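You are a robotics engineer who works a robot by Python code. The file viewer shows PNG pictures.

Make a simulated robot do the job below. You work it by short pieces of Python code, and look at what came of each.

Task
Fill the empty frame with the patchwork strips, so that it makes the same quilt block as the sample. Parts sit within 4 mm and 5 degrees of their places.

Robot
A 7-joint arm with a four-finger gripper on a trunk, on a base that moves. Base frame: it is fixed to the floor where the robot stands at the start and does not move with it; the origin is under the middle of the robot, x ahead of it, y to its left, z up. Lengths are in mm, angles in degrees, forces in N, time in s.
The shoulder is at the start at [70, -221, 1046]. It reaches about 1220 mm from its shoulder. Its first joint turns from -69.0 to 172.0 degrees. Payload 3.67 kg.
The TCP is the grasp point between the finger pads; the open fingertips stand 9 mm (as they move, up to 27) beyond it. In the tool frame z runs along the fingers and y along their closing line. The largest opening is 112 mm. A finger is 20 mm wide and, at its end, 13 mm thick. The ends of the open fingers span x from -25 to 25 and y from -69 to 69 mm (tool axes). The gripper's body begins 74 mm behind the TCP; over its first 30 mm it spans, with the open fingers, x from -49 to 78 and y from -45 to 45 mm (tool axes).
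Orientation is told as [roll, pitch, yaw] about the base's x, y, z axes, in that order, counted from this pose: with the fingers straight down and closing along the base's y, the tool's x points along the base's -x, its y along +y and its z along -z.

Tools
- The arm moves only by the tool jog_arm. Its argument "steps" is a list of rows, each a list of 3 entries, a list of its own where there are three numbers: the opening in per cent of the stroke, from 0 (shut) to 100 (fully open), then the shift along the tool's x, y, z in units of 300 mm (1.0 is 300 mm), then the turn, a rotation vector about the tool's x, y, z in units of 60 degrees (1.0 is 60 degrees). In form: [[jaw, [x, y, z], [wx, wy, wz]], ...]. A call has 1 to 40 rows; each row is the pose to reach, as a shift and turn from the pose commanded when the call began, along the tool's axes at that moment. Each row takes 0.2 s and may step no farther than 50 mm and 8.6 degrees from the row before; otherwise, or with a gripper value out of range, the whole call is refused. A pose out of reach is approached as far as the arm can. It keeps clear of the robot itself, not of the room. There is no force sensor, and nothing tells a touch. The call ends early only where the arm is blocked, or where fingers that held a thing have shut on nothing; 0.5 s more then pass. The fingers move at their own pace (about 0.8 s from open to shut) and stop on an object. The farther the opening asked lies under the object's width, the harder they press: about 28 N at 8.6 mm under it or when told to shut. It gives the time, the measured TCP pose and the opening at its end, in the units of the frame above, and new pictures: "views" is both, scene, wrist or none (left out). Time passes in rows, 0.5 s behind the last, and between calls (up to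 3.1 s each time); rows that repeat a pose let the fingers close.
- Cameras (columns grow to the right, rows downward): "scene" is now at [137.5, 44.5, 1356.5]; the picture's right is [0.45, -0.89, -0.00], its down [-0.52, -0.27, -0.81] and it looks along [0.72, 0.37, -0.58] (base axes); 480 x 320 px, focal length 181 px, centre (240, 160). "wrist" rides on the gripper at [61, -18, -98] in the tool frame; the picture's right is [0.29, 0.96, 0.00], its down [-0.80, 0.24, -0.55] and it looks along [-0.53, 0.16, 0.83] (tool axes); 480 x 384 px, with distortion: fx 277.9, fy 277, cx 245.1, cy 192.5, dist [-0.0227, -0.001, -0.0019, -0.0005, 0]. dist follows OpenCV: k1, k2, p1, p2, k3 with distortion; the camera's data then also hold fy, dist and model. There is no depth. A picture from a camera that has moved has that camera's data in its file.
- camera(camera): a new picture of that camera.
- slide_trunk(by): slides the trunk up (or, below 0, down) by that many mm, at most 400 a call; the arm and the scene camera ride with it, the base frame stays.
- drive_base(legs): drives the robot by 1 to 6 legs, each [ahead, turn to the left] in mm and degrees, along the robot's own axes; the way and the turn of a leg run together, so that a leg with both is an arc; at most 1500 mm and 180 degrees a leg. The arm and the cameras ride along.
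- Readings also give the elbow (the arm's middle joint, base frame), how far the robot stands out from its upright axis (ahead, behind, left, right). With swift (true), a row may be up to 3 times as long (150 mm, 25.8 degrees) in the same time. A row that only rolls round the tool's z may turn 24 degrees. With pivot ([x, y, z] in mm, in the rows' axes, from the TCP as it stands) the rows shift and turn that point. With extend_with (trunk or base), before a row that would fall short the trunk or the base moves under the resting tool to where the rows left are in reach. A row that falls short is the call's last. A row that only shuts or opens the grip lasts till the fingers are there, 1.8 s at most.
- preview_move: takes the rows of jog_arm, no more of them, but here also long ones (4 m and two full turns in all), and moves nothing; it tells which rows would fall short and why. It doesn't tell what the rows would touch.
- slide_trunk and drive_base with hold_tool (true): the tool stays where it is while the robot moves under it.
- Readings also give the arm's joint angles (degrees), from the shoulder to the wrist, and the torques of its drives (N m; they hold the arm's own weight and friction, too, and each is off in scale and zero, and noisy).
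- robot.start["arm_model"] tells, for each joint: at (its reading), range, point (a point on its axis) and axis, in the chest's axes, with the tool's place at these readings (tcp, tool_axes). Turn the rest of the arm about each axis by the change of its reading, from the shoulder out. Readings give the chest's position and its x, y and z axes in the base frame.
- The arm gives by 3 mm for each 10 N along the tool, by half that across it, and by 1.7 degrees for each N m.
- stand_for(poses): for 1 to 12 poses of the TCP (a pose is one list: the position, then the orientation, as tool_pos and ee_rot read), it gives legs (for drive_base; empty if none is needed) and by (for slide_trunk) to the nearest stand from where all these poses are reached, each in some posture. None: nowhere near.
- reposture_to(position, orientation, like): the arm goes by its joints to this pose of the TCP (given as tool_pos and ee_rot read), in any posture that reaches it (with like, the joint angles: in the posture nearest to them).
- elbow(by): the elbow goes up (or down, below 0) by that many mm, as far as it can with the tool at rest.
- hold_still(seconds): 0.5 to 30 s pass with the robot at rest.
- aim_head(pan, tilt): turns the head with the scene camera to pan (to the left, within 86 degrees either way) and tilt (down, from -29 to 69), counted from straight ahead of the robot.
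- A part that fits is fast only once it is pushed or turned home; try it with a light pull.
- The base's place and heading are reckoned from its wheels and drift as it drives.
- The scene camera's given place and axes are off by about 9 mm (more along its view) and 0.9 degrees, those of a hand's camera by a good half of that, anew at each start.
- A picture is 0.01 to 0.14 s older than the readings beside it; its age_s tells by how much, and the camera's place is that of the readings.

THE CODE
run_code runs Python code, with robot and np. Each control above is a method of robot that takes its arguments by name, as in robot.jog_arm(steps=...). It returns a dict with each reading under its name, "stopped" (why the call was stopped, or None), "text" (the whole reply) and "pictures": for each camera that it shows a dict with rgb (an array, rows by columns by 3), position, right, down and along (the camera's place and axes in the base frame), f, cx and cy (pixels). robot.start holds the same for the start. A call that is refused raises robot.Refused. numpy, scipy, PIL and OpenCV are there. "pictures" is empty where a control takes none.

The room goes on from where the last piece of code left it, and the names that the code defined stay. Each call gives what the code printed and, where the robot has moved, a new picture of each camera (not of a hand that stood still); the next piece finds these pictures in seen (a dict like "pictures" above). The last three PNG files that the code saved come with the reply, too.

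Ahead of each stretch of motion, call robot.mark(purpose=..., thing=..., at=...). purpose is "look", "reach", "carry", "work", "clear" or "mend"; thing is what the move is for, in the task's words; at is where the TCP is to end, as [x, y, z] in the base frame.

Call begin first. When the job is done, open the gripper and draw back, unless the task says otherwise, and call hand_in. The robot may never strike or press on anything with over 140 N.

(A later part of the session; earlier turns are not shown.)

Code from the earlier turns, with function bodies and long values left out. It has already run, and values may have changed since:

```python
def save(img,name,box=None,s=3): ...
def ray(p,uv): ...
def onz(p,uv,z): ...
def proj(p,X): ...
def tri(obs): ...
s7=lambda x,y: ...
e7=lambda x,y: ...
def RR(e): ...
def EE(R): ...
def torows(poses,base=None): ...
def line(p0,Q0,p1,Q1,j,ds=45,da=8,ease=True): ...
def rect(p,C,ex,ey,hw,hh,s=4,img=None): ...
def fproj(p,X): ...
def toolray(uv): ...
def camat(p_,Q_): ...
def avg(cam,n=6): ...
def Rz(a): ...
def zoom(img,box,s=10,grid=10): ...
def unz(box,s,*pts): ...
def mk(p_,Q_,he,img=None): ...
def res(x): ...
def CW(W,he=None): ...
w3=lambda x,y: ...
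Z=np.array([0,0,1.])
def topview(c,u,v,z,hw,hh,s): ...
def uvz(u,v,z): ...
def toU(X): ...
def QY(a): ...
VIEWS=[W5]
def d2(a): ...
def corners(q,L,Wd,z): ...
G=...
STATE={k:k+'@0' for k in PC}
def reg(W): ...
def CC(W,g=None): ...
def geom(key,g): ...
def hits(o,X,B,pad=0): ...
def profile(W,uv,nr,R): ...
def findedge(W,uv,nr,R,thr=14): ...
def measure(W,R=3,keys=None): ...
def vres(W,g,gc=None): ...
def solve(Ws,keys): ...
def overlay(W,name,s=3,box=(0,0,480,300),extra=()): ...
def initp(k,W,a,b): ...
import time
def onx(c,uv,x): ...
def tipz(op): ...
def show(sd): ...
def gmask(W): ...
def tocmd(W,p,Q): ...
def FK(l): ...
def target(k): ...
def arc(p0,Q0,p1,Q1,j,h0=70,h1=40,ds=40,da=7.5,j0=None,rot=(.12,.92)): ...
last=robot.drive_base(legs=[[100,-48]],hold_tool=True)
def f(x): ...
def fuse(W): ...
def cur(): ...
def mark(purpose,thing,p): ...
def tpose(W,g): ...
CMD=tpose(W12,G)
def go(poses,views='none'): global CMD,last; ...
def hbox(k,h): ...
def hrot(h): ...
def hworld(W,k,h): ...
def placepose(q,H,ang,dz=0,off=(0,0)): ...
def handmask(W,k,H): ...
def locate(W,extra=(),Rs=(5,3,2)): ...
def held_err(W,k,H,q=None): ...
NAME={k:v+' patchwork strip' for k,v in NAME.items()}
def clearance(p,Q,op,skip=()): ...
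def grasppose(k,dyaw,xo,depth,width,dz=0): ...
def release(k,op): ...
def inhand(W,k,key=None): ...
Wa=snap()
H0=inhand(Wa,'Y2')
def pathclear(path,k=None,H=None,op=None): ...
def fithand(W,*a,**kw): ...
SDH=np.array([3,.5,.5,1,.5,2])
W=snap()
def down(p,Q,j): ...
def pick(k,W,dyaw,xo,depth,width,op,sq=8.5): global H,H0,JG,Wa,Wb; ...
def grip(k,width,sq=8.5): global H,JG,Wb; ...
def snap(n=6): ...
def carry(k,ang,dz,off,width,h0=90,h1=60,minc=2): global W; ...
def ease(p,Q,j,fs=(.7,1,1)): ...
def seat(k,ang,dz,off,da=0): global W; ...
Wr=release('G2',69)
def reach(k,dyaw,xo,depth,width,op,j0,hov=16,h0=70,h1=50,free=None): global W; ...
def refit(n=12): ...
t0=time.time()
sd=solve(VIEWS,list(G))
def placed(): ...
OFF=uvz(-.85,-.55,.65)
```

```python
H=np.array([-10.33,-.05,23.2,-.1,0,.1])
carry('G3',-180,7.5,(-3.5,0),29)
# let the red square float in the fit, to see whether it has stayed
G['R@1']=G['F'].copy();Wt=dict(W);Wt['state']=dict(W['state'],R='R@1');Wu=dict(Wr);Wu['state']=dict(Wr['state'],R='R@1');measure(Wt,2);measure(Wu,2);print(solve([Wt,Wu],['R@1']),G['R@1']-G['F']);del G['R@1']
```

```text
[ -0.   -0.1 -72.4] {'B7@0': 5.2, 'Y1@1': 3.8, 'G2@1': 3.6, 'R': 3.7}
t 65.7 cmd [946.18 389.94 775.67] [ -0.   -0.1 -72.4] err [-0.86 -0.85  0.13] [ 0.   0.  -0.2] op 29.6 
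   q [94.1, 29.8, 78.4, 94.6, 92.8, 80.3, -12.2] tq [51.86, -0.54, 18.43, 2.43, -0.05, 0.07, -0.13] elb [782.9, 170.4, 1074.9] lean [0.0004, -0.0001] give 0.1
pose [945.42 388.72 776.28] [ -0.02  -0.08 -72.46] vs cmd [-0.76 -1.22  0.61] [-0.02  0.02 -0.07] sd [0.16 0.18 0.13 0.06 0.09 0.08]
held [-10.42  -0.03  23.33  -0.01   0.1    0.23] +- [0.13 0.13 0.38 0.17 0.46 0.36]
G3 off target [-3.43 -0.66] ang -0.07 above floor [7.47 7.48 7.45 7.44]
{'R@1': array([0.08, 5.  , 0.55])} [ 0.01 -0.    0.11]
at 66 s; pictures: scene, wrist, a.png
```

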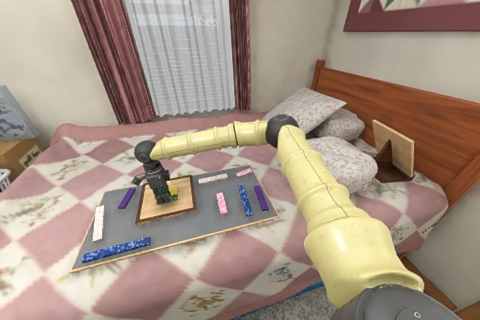

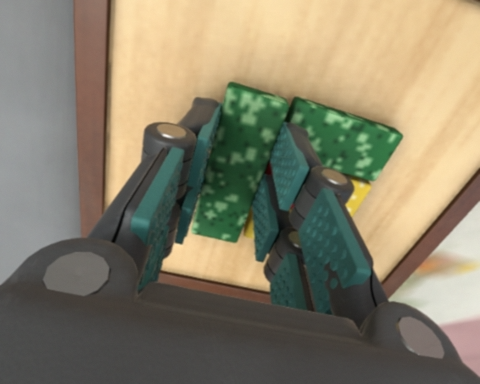

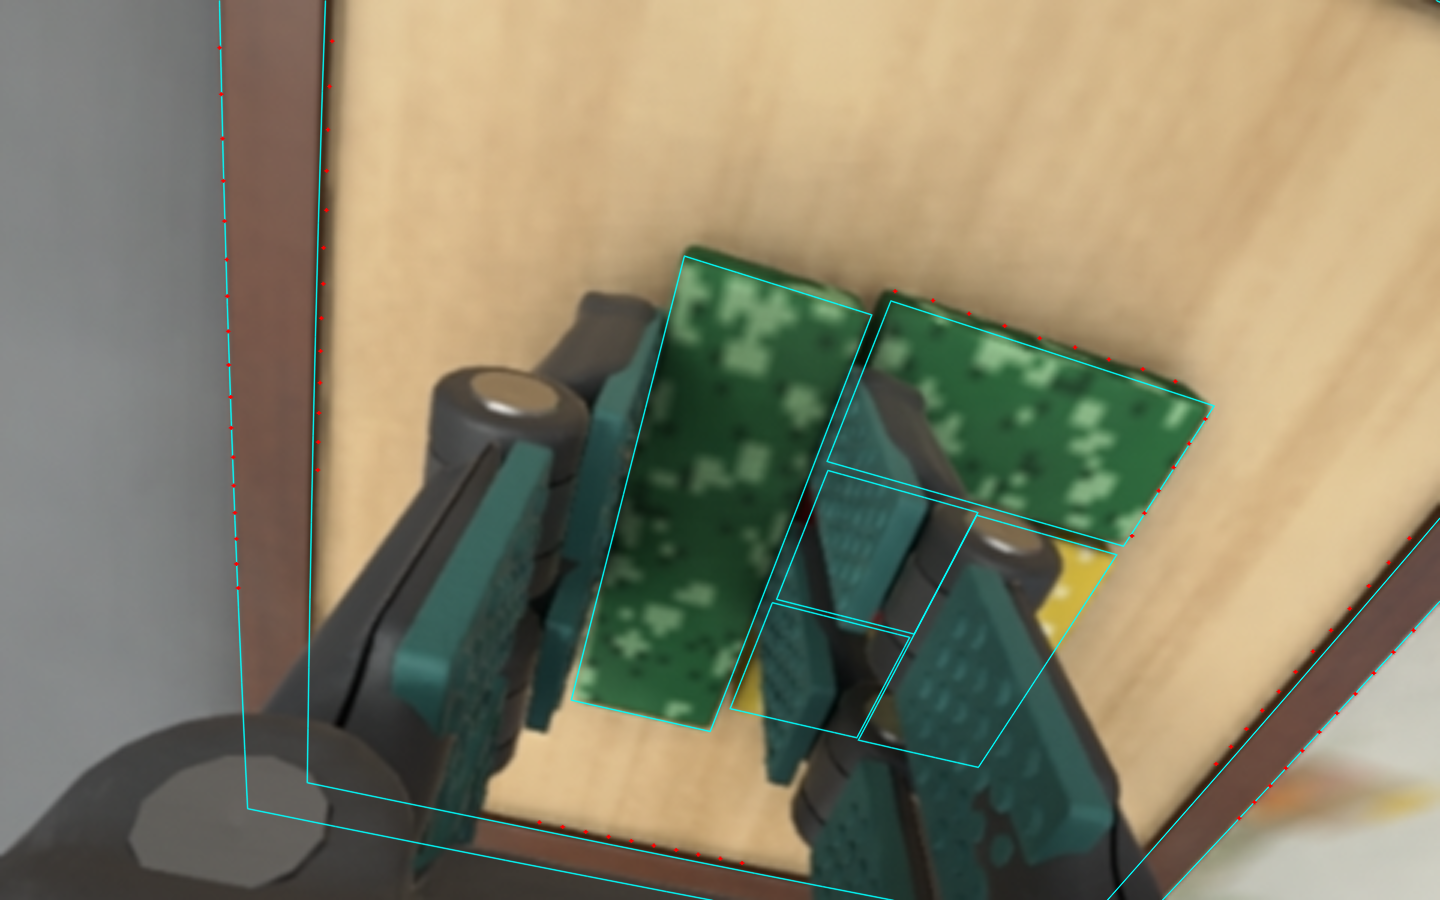

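```python
seat('G3',-180,4.7,(.5,0))
```

```text
t 66.4 cmd [950.09 390.61 772.91] [  0.02  -0.12 -72.33] err [-2.07 -0.87  2.59] [ 0.08 -0.08 -0.27] op 29.6 
   q [94.0, 29.6, 78.3, 94.0, 92.8, 80.3, -12.6] tq [50.0, -0.21, 17.22, 1.53, -0.06, -0.19, 0.0] elb [781.1, 173.1, 1078.1] lean [0.0002, -0.0003] give 1.3
pose [948.87 389.34 775.33] [  0.11  -0.13 -72.54] vs cmd [-1.22 -1.26  2.42] [ 0.09 -0.01 -0.2 ] sd [0.17 0.17 0.12 0.06 0.1  0.07]
G3 off target [ 0.08 -0.06] ang -0.14 above floor [6.52 6.47 6.52 6.57]
at 66 s; pictures: scene, wrist, a.png
```

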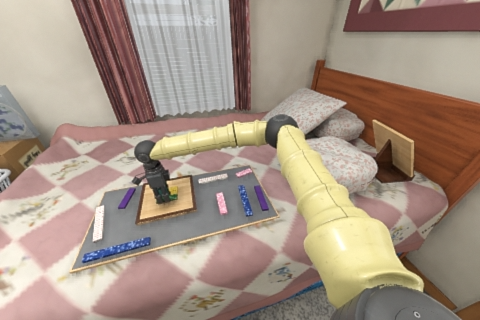

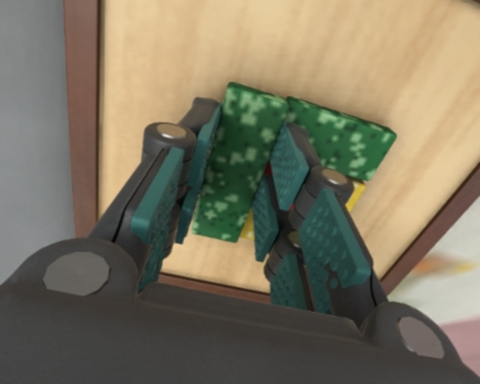

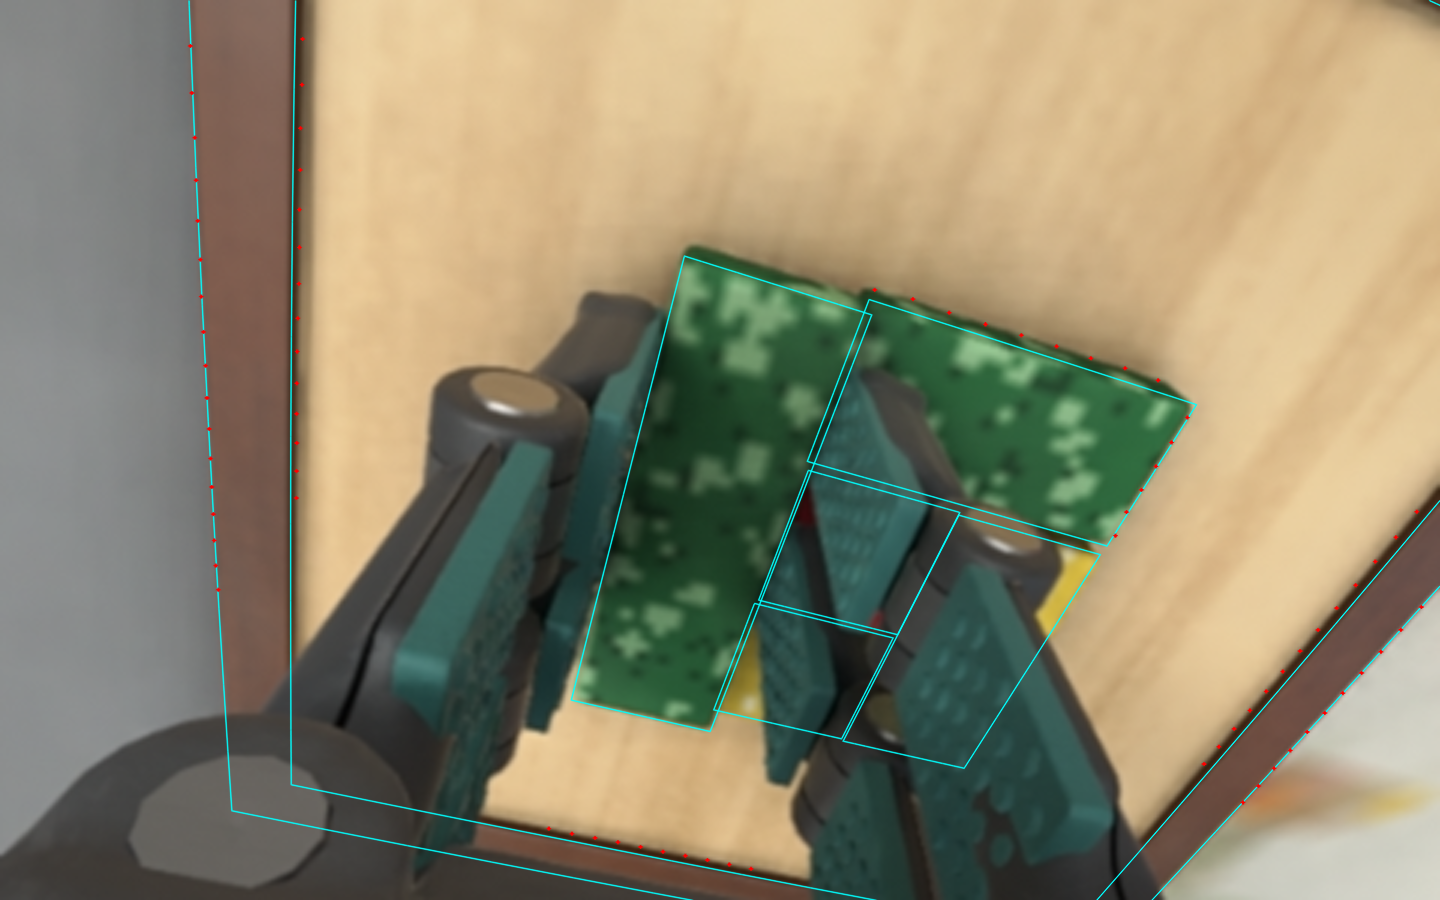

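```python
TIPX=2.7
go(ease(CMD[0]+Z*2.4,CMD[1],JG,(1,1)));W=snap();handmask(W,'G3',H);locate(W,(),(4,2));fithand(W,'G3',H,SDH);held_err(W,'G3',H)
```

```text
t 66.9 cmd [950.09 390.61 775.31] [  0.02  -0.12 -72.33] err [-1.81 -1.05  0.69] [-0.02  0.02 -0.27] op 29.6 
   q [94.1, 29.7, 78.4, 94.0, 92.8, 80.3, -12.7] tq [50.82, 0.77, 19.18, 1.25, 0.15, 0.04, -0.22] elb [783.3, 173.2, 1078.1] lean [0.0004, -0.0002] give 0.1
pose [949.12 389.2  775.65] [  0.08  -0.09 -72.47] vs cmd [-0.97 -1.41  0.34] [ 0.06  0.03 -0.14] sd [0.17 0.17 0.12 0.06 0.1  0.07]
held [-10.41  -0.01  23.36  -0.05   0.07   0.18] +- [0.13 0.14 0.4  0.2  0.46 0.39]
G3 off target [ 0.32 -0.19] ang -0.07 above floor [6.86 6.82 6.8  6.84]
at 67 s; pictures: scene, wrist
```

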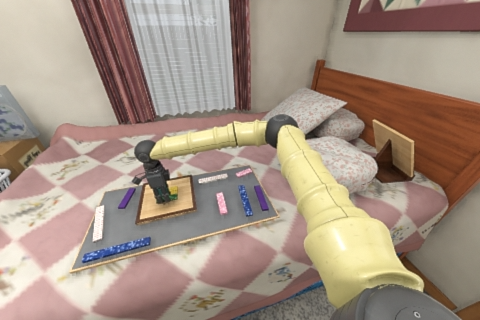

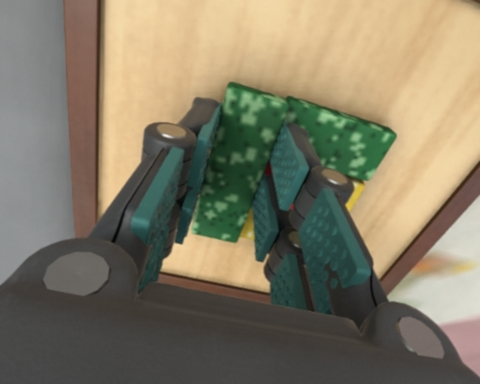

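```python
Wr=release('G3',34);overlay(Wr,'a.png');placed()
```

```text
t 67.5 cmd [950.09 390.61 775.31] [  0.02  -0.12 -72.33] err [-3.04 -0.26  0.09] [-0.02  0.02 -0.27] op 34.2 
   q [94.1, 29.7, 78.4, 94.1, 92.9, 80.3, -12.6] tq [50.6, -0.85, 18.18, 2.05, 0.22, 0.14, -0.08] elb [783.0, 171.5, 1078.4] lean [0.0004, -0.0001] give -0.5
pose [948.39 389.32 776.59] [  0.06  -0.08 -72.48] vs cmd [-1.69 -1.29  1.28] [ 0.04  0.04 -0.15] sd [0.17 0.18 0.12 0.06 0.09 0.08]
G3 placed off [-0.45  0.09 -0.29]
Y1 [-0.57  0.04 -0.09]; Y2 [-1.02 -0.58 -0.08]; G2 [-0.7   0.46 -0.15]; G3 [-0.45  0.09 -0.29];
at 68 s; pictures: scene, wrist, a.png
```

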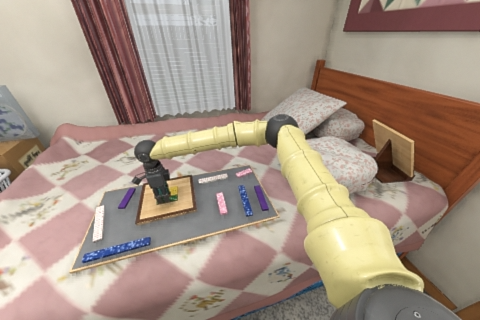

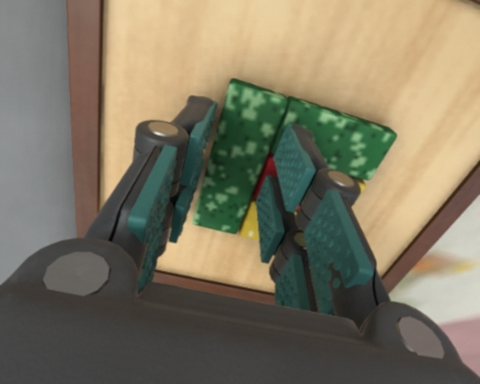

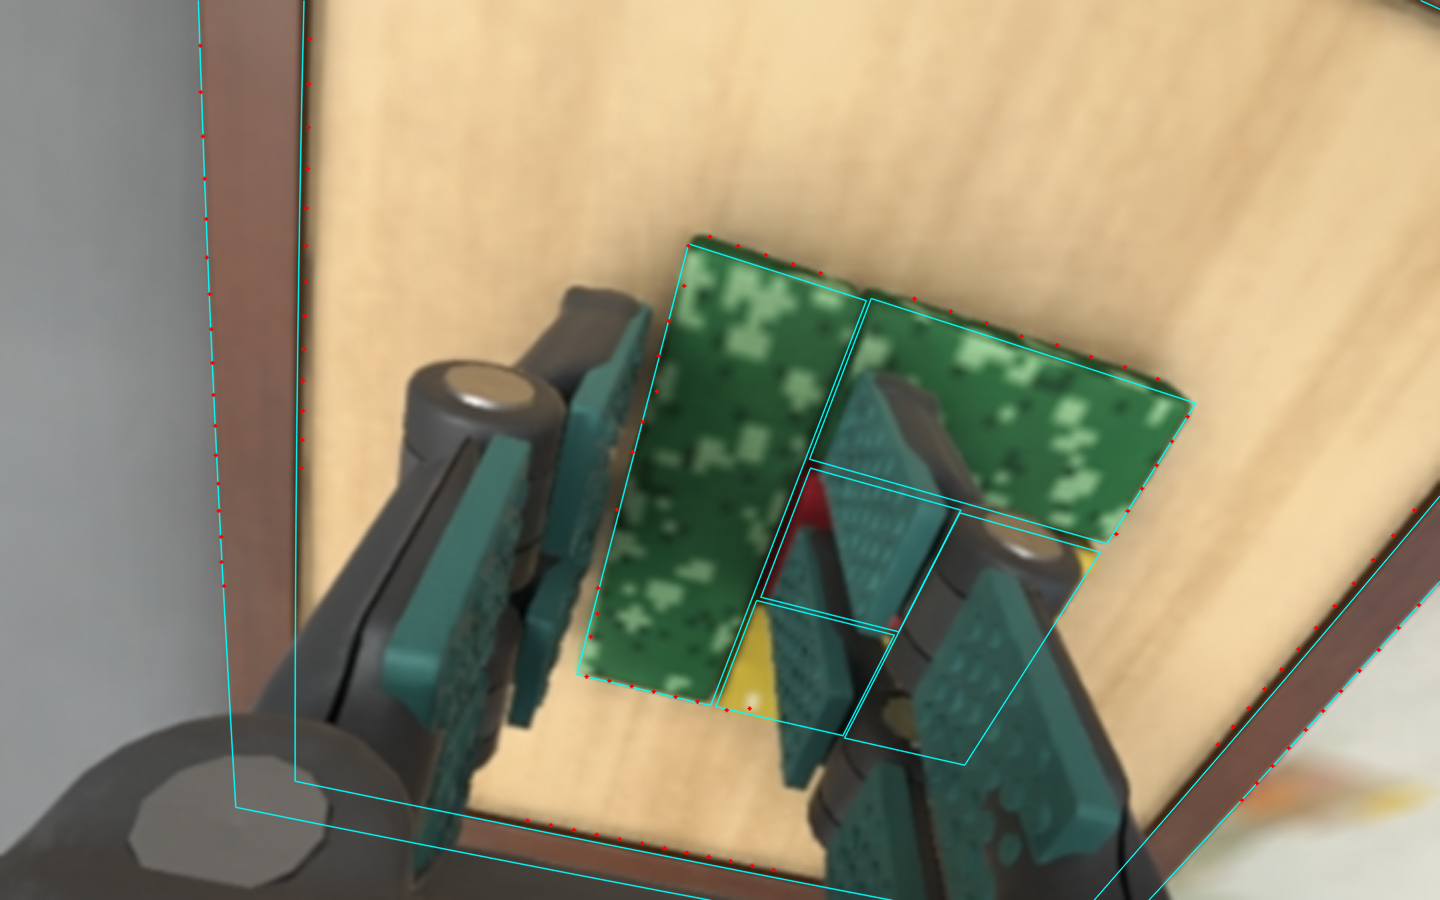

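```python
reach('P3',-90,13,5.3,89,99,34)
```

```text
clear {}
{'Y1@1': 4.5, 'G2@1': 4.0, 'G3@1': 4.1, 'R': 4.0}
t 71.8 cmd [1050.7   -6.8  762.3] [ 0.    0.   32.18] err [-1.93 -2.23  1.4 ] [-0.1   0.2   0.02] op 98.6 
   q [93.8, 60.0, 77.4, 90.3, 91.8, 80.9, -151.3] tq [41.72, -1.5, 18.05, 2.47, -0.04, 0.26, -0.02] elb [731.3, -94.6, 1061.2] lean [0.0006, -0.0005] give 0.2
pose [1049.     -8.37  763.94] [-0.24  0.2  32.27] vs cmd [-1.71 -1.57  1.64] [-0.24  0.2   0.1 ] sd [0.3  0.58 0.21 0.14 0.13 0.11]
seen at [12.14  0.72 30.06 90.08 -0.24 -0.2 ]
at 72 s; pictures: scene, wrist, b.png
```

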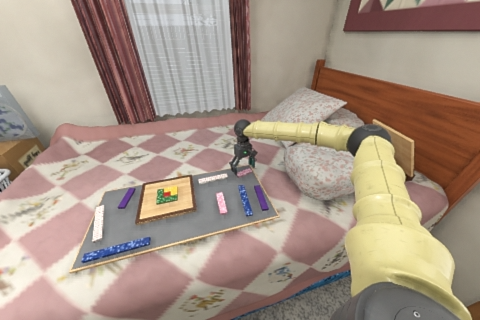

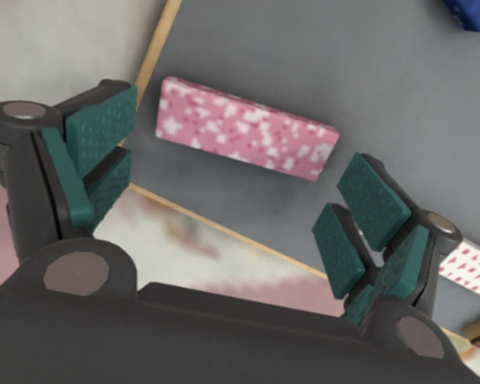

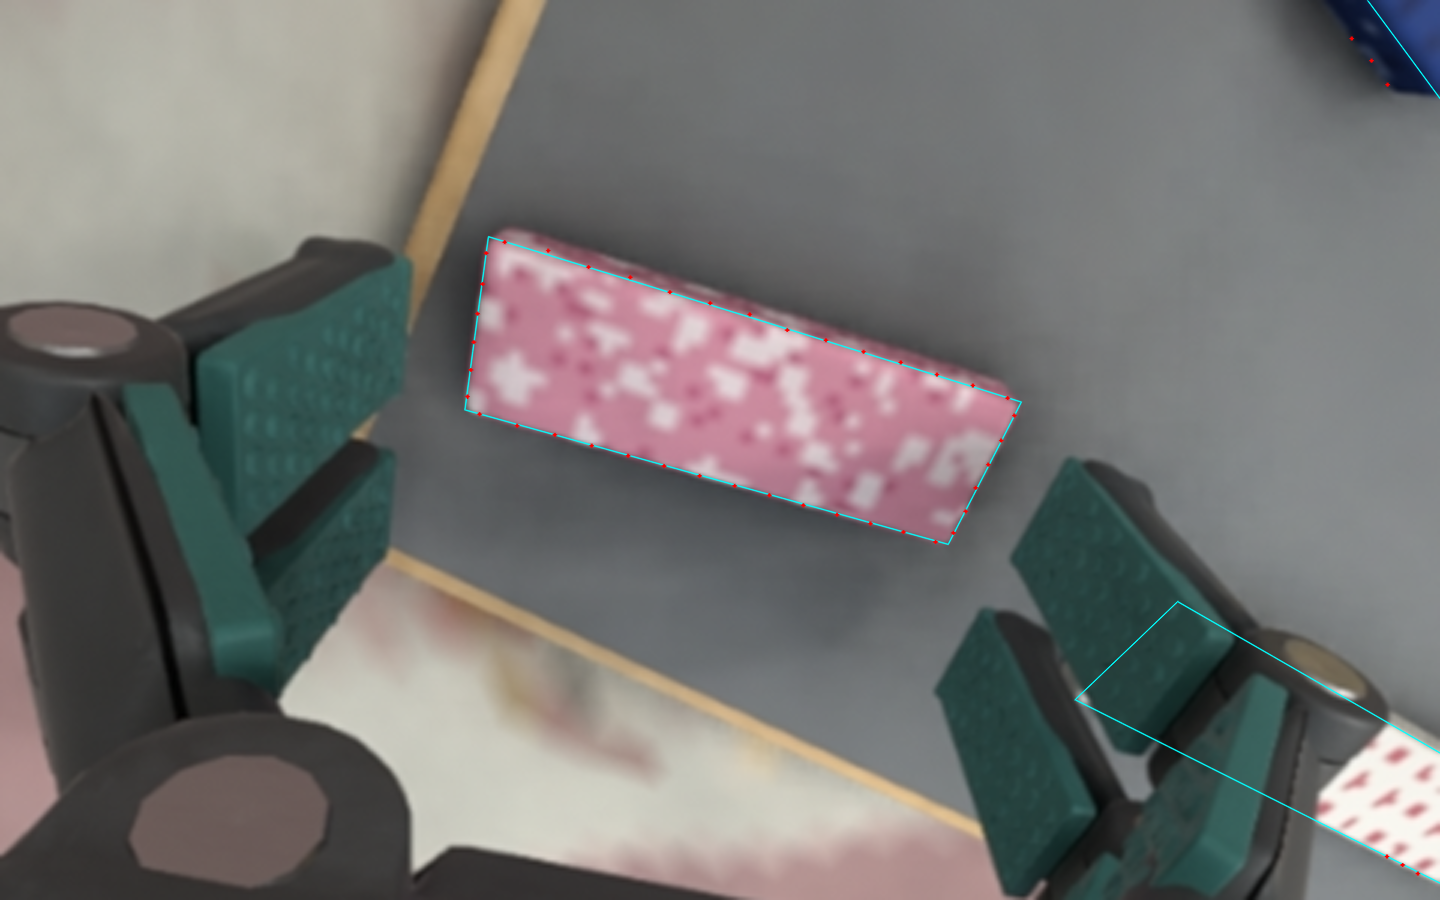

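```python
pick('P3',W,-90,13,5.3,89,97)
assert 87<last['opening']<91
H[1]=0;H[3]=90+(H[3]-90)/2;H[4:]=H0[4:]
carry('P3',-180,4,(0,-3.5),89)
```

```text
clear {}
t 73.1 cmd [1051.29   -6.06  745.31] [ 0.24 -0.2  32.1 ] err [-2.12 -0.58 -0.41] [ 0.06  0.   -0.2 ] op 95.8 
   q [91.6, 60.0, 78.5, 90.1, 90.9, 79.5, -150.9] tq [42.97, -0.26, 18.06, 2.1, 0.04, 0.27, -0.08] elb [728.0, -96.6, 1049.7] lean [0.0007, -0.0005] give -2.0
pose [1049.27   -6.68  745.93] [ 0.32 -0.02 31.83] vs cmd [-2.02 -0.62  0.62] [ 0.08  0.18 -0.27] sd [0.39 0.57 0.24 0.13 0.14 0.12]
before [13.28 -0.54 12.   89.69  0.32  0.02] depth 6.328929284645573
t 73.7 cmd [1051.29   -6.06  745.31] [ 0.24 -0.2  32.1 ] err [-2.71 -0.82 -0.01] [ 0.06  0.   -0.2 ] op 89.6 
   q [91.6, 60.1, 78.5, 90.2, 90.9, 79.5, -150.9] tq [41.53, -0.7, 18.58, 2.16, 0.11, 0.08, -0.11] elb [728.7, -96.1, 1053.0] lean [0.0007, -0.0005] give -1.6
held [12.43 -0.   12.76 89.81  0.31 -1.58] +- [0.1  0.5  0.27 0.16 0.4  0.42]
pose [1048.81   -6.92  746.1 ] [ 0.35 -0.08 31.82] vs cmd [-2.49 -0.85  0.8 ] [ 0.1   0.13 -0.27] sd [0.38 0.58 0.52 0.13 0.15 0.13]
[  0.32  -0.02 -72.39] {'Y1@1': 4.5, 'Y2@1': 3.9, 'G3@1': 4.6, 'rim3': 7.2}
t 77.9 cmd [979.09 303.49 761.75] [  0.32  -0.02 -72.39] err [-2.08  0.19 -0.35] [-0.02 -0.08  0.19] op 89.6 
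   q [93.0, 37.5, 78.0, 95.5, 91.1, 79.6, -19.1] tq [49.36, 0.74, 17.63, 1.92, -0.04, 0.04, -0.01] elb [784.4, 102.3, 1071.6] lean [0.0004, -0.0002] give -2.4
pose [977.09 303.39 761.99] [  0.37  -0.03 -71.97] vs cmd [-2.   -0.1   0.24] [ 0.05 -0.01  0.42] sd [0.08 0.07 0.06 0.07 0.05 0.05]
held [12.25 -0.   13.3  89.7   0.26 -1.63] +- [0.1  0.5  0.28 0.17 0.41 0.41]
P3 off target [-1.22 -3.05] ang 0.42 above floor [3.63 3.63 3.55 3.55]
at 78 s; pictures: scene, wrist, a.png
```

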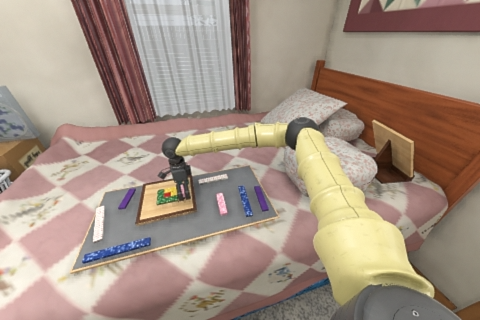

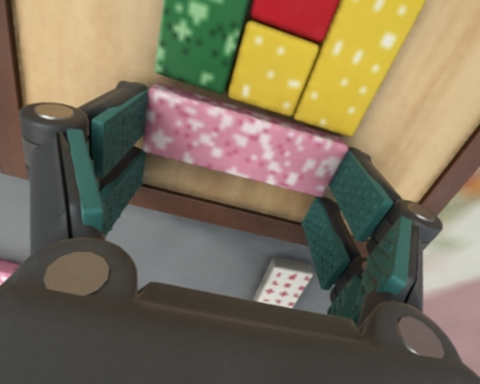

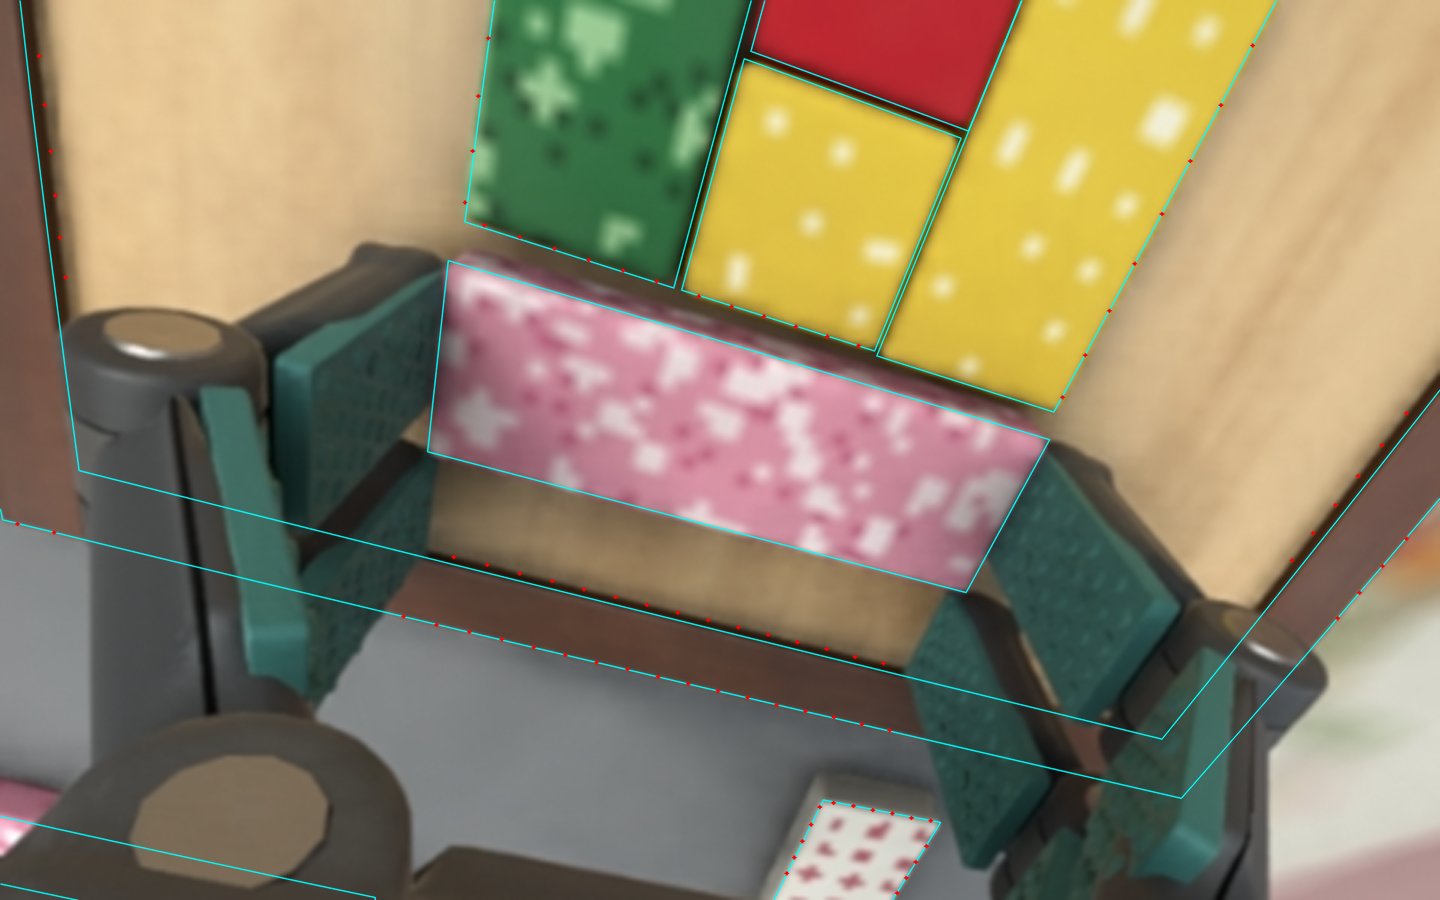

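```python
H[[0,2,3]]=[12.4,13.0,89.8];seat('P3',-180,.4,(0,.3))
```

```text
t 78.5 cmd [980.21 306.87 758.8 ] [  0.27  -0.02 -72.92] err [-0.49  0.28  0.6 ] [ 0.03  0.02 -0.08] op 89.6 
   q [92.8, 37.0, 78.0, 95.0, 91.1, 79.4, -18.3] tq [49.92, 0.34, 18.74, 2.23, -0.03, -0.04, -0.08] elb [783.6, 104.6, 1067.7] lean [0.0005, -0.0003] give -1.9
pose [978.43 306.68 759.27] [  0.34   0.04 -72.76] vs cmd [-1.78 -0.19  0.46] [0.07 0.06 0.16] sd [0.09 0.13 0.07 0.1  0.05 0.06]
P3 off target [0.29 0.23] ang -0.26 above floor [0.64 0.67 0.64 0.6 ]
at 79 s; pictures: scene, wrist, a.png
```

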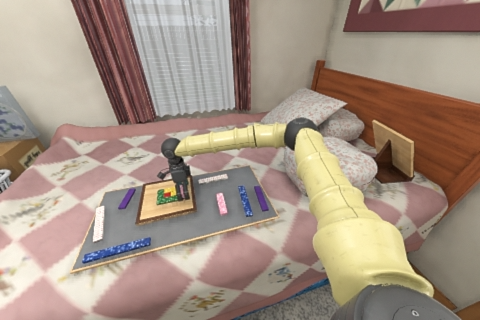

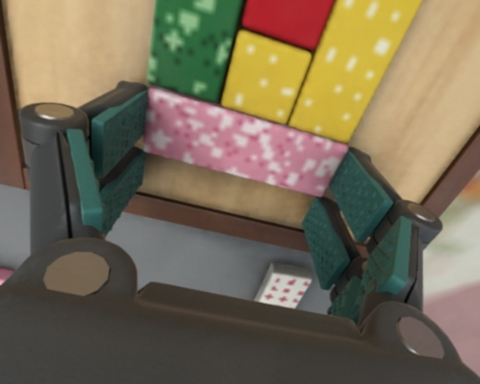

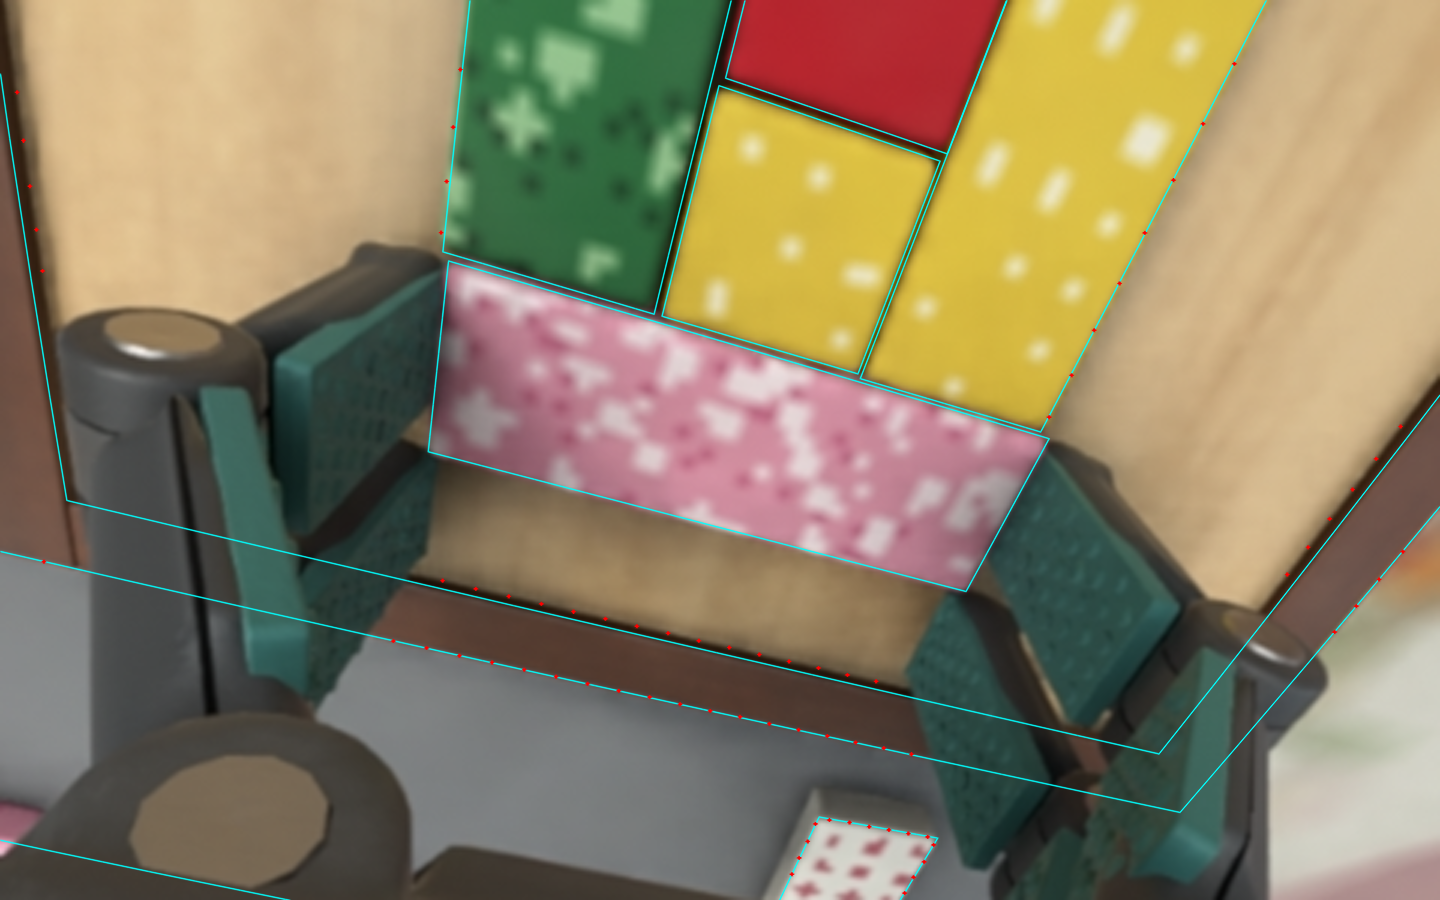

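```python
Wr=release('P3',98);overlay(Wr,'a.png');placed()
OFF=uvz(-1.3,-.6,.7)
reach('P4',0,0,3,29,40,98,hov=14)
```

```text
t 79.3 cmd [980.21 306.87 758.8 ] [  0.27  -0.02 -72.92] err [-0.2  -0.12  0.3 ] [ 0.03  0.02 -0.08] op 98.5 
   q [92.8, 37.1, 78.0, 95.0, 91.1, 79.4, -18.4] tq [50.31, -0.8, 19.52, 2.42, 0.08, 0.1, -0.11] elb [785.4, 106.1, 1070.1] lean [0.0004, -0.0003] give -2.2
pose [978.72 306.31 759.1 ] [  0.34   0.04 -72.8 ] vs cmd [-1.5  -0.55  0.3 ] [0.07 0.06 0.12] sd [0.09 0.13 0.07 0.1  0.05 0.06]
P3 placed off [ 0.53  0.25 -0.44]
Y1 [-0.57  0.04 -0.09]; Y2 [-1.02 -0.58 -0.08]; G2 [-0.7   0.46 -0.15]; G3 [-0.45  0.09 -0.29]; P3 [ 0.53  0.25 -0.44]; 
clear {}
{'Y2@1': 7.9, 'G3@1': 2.9, 'P3@1': 3.1, 'rim3': 10.3}
t 83.0 cmd [868.66 151.65 771.21] [ 0.    0.   15.63] err [-2.4   0.36  0.39] [ 0.    0.1  -0.13] op 39.6 
   q [94.5, 58.0, 77.4, 117.6, 88.1, 81.2, -105.0] tq [36.19, -1.31, 18.03, 3.38, -0.04, 0.05, -0.24] elb [738.6, -77.7, 1071.5] lean [0.0005, -0.0005] give 0.3
pose [866.57 151.3  771.39] [-0.05  0.06 15.57] vs cmd [-2.09 -0.35  0.18] [-0.05  0.06 -0.06] sd [0.19 0.2  0.11 0.09 0.1  0.08]
seen at [-0.55 -0.33 37.48  0.02 -0.05 -0.06]
at 83 s; pictures: scene, wrist, a.png, b.png
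```

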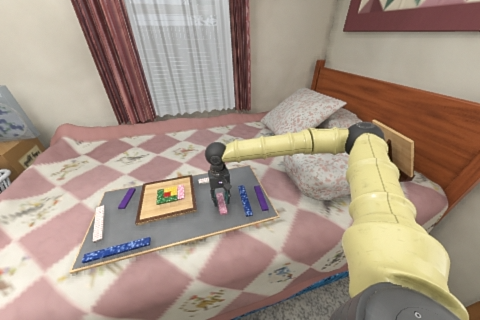

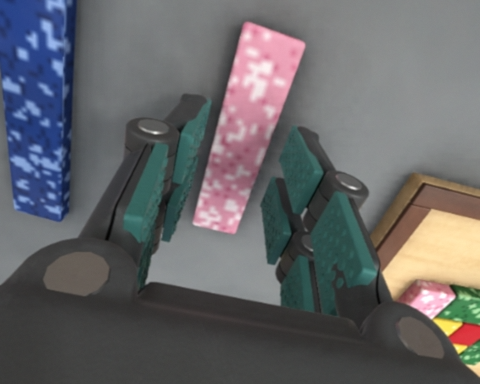

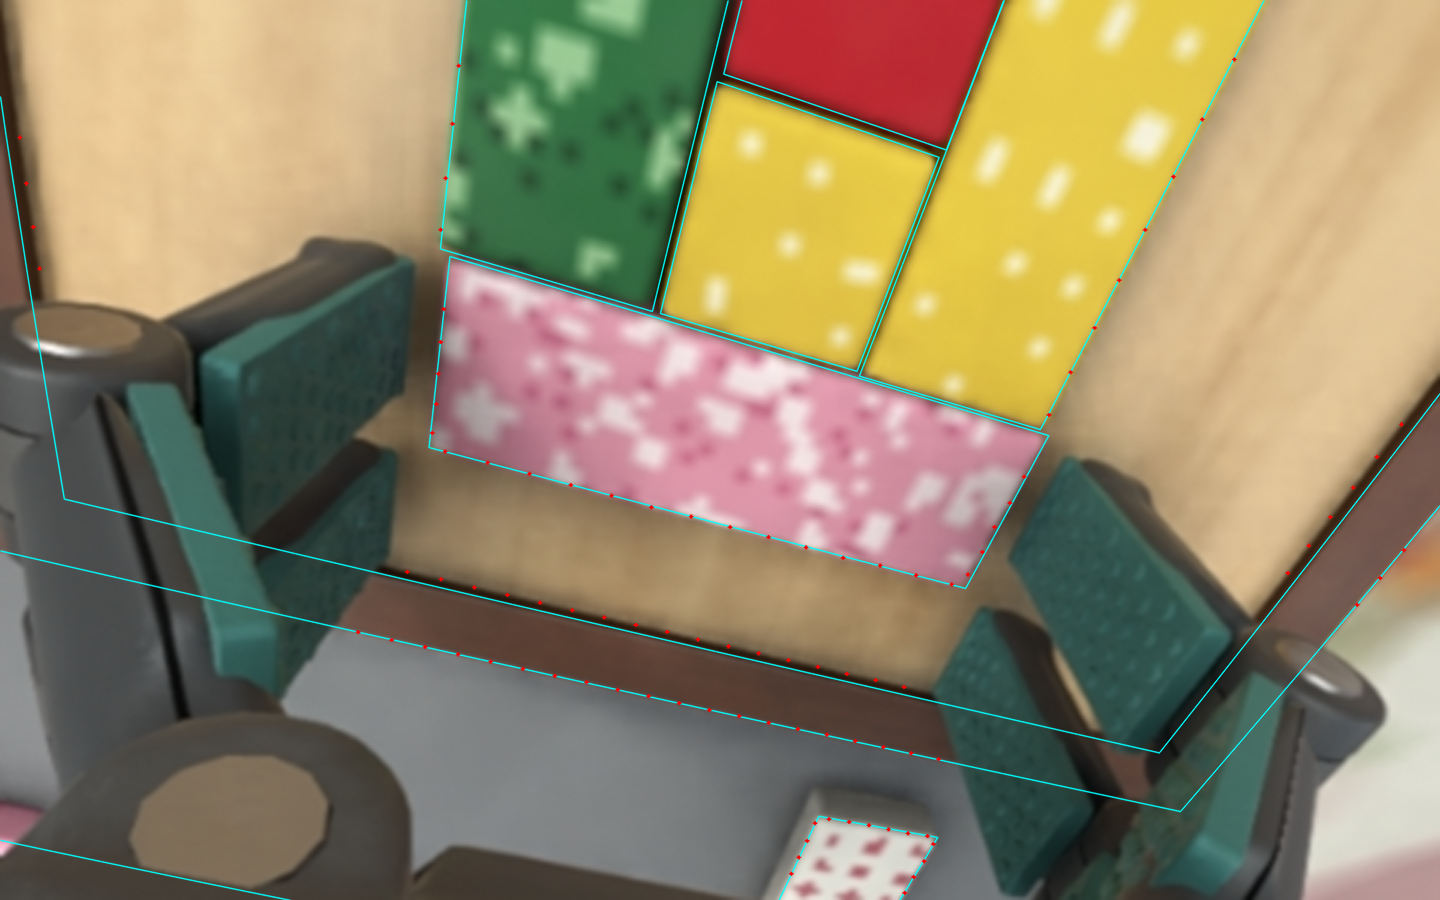

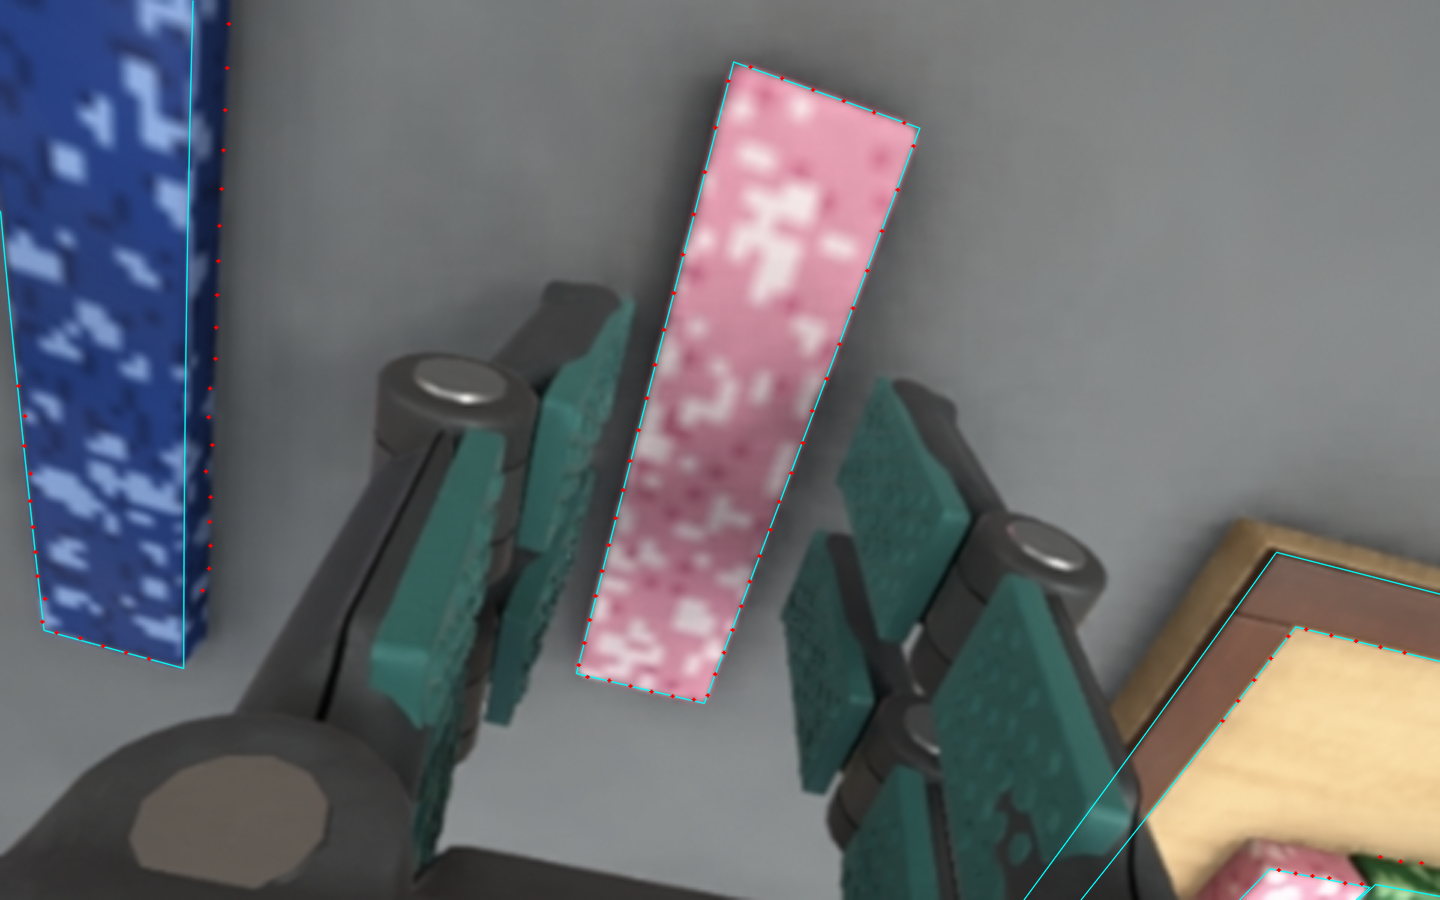

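```python
pathclear0=pathclear
def pathclear(path,k=None,H=None,op=None):
    global tipz
    t0=tipz;tipz=lambda o:t0(o)+TIPX
    try: return pathclear0(path,k,H,op)
    finally: tipz=t0
def DZ(cl=.8): return 27+TIPX+cl-H[2]
pick('P4',W,0,0,3.2,29,36,7)
assert 28<last['opening']<31
H[4]=H0[4];H[5]=(H[5]+H0[5])/2;H[2]=(H[2]+H0[2])/2
carry('P4',-180,DZ(3.5),(3,0),29)
```

```text
clear {}
t 83.9 cmd [869.15 151.26 757.53] [ 0.05 -0.06 15.61] err [-1.71  0.18  0.27] [-0.05  0.26 -0.11] op 35.7 
   q [93.7, 57.8, 76.7, 117.2, 87.3, 80.2, -105.0] tq [36.92, -1.02, 17.79, 3.47, 0.19, -0.06, -0.06] elb [739.1, -75.7, 1064.6] lean [0.0005, -0.0004] give 0.5
pose [867.64 151.22 757.78] [-0.07  0.13 15.53] vs cmd [-1.5  -0.04  0.25] [-0.12  0.19 -0.08] sd [0.21 0.19 0.11 0.1  0.1  0.09]
before [ 0.47 -0.2  23.87 -0.04 -0.07 -0.13] depth 3.128602096667638
t 85.1 cmd [869.15 151.26 757.53] [ 0.05 -0.06 15.61] err [-1.71  0.18  0.57] [-0.05 -0.14 -0.11] op 29.6 
   q [93.8, 57.8, 76.6, 117.4, 87.0, 80.1, -104.9] tq [36.82, -1.25, 16.33, 2.98, 0.09, -0.03, -0.04] elb [739.1, -75.7, 1064.6] lean [0.0004, -0.0005] give 0.4
held [-0.26 -0.26 24.04 -0.05 -0.03  0.64] +- [0.09 0.07 0.25 0.09 0.46 0.3 ]
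pose [867.7  151.07 758.11] [-0.06 -0.15 15.59] vs cmd [-1.45 -0.2   0.58] [-0.11 -0.09 -0.03] sd [0.22 0.19 0.12 0.1  0.11 0.09]
[ -0.07  -0.25 -72.35] {'Y2@1': 3.4, 'G2@1': 4.7, 'P3@1': 3.4}
t 88.7 cmd [1043.22  364.52  778.14] [ -0.07  -0.25 -72.35] err [-0.53  0.79  0.66] [-0.13  0.05 -0.05] op 29.6 
   q [93.2, 28.3, 79.0, 80.7, 94.4, 81.4, -24.7] tq [55.69, 0.56, 18.23, 2.43, 0.01, 0.01, -0.08] elb [781.1, 184.9, 1069.3] lean [0.0005, 0.0] give 0.9
pose [1042.41  363.36  778.16] [ -0.18  -0.19 -72.41] vs cmd [-0.81 -1.16  0.03] [-0.11  0.06 -0.06] sd [0.12 0.23 0.16 0.1  0.08 0.08]
held [-0.57 -0.53 24.56  0.17  0.05  0.37] +- [0.09 0.09 0.27 0.11 0.47 0.33]
P4 off target [ 3.42 -0.52] ang -0.06 above floor [8.61 8.66 8.53 8.48]
at 89 s; pictures: scene, wrist, a.png
```

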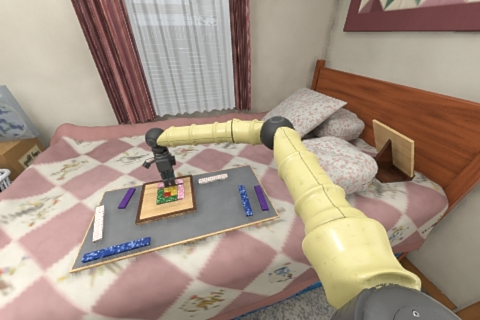

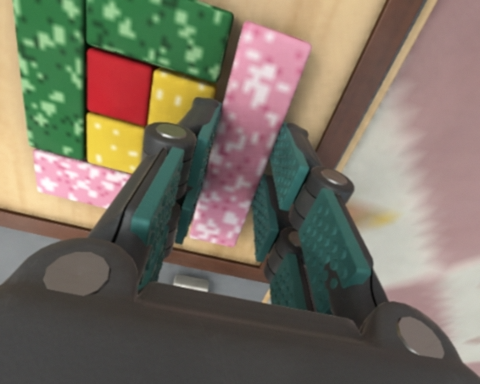

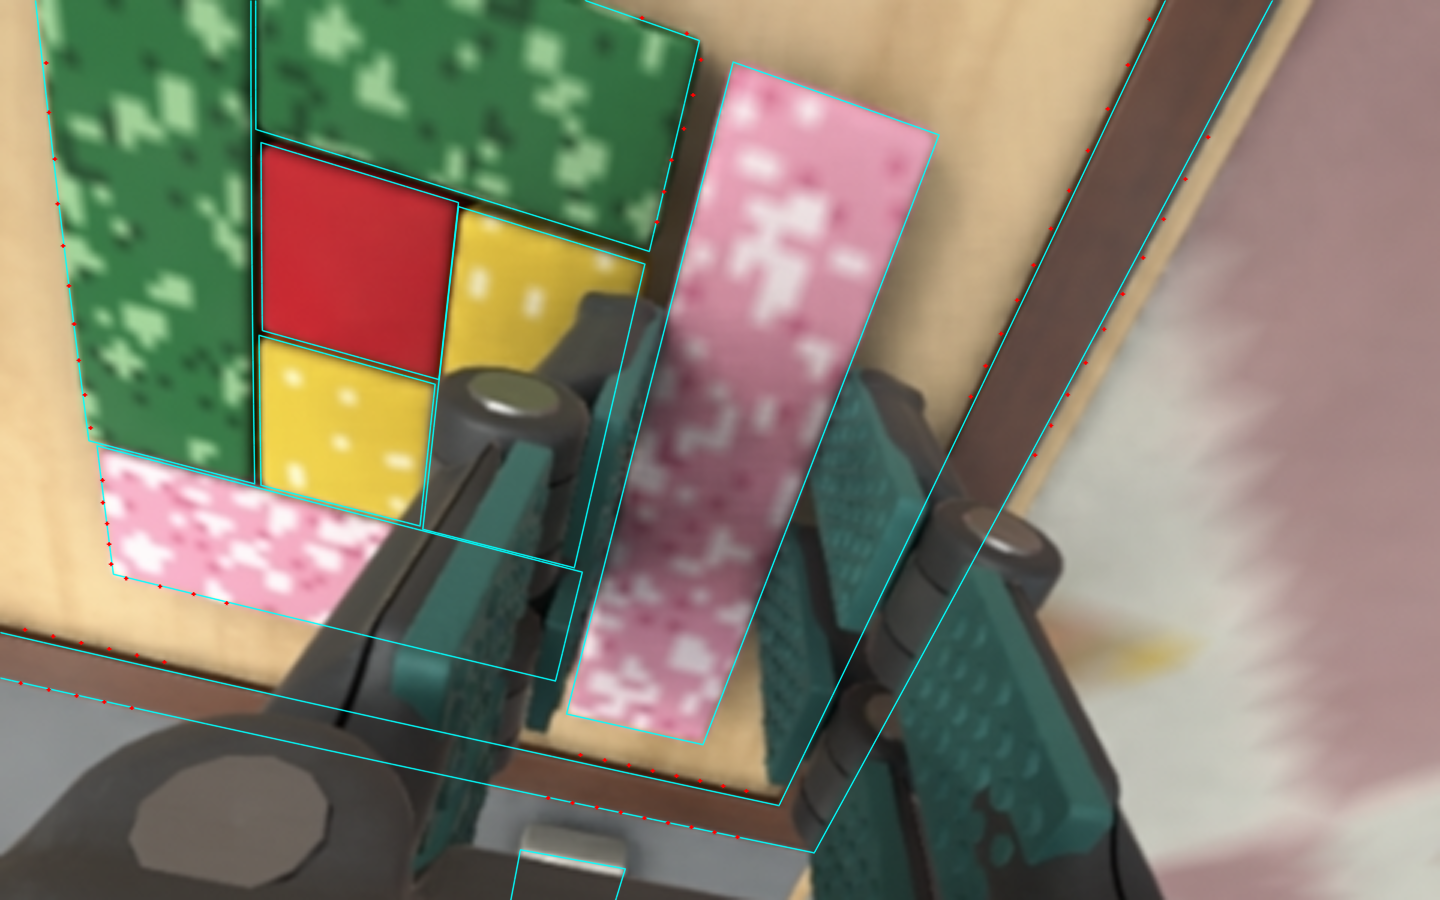

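```python
def seat(k,ang,dz,off,da=0,fs=(.7,1,1,1)):
    global W
    q=target(k)+[0,0,da];p,Q=tocmd(W,*placepose(q,H,ang,dz,off));go(ease(p,Q,JG,fs));W=snap();handmask(W,k,H);locate(W,(),(4,2));held_err(W,k,H);overlay(W,'a.png',extra=[hworld(W,k,H)])
    print('tips above neighbours',round(tpose(W,G)[0][2]-27-TIPX-G['zf'][0]-G['T'][0],2))
H[:4]=[-.35,-.25,24.15,.03];seat('P4',-180,DZ(),(-.4,0))
```

```text
t 89.6 cmd [1039.32  365.17  776.11] [  0.04  -0.32 -72.21] err [ 0.13 -0.56  0.19] [-0.14  0.22 -0.19] op 29.6 
   q [93.2, 28.4, 78.9, 81.4, 94.3, 81.2, -24.3] tq [54.73, 0.33, 18.78, 0.89, 0.2, 0.12, 0.0] elb [784.2, 187.4, 1068.5] lean [0.0004, -0.0002] give -0.5
pose [1038.38  363.77  776.8 ] [ -0.09  -0.13 -72.35] vs cmd [-0.94 -1.39  0.69] [-0.13  0.19 -0.15] sd [0.13 0.22 0.15 0.1  0.08 0.08]
P4 off target [-0.55 -0.16] ang -0.08 above floor [7.13 7.15 6.89 6.88]
tips above neighbours 1.46
at 90 s; pictures: scene, wrist, a.png
```

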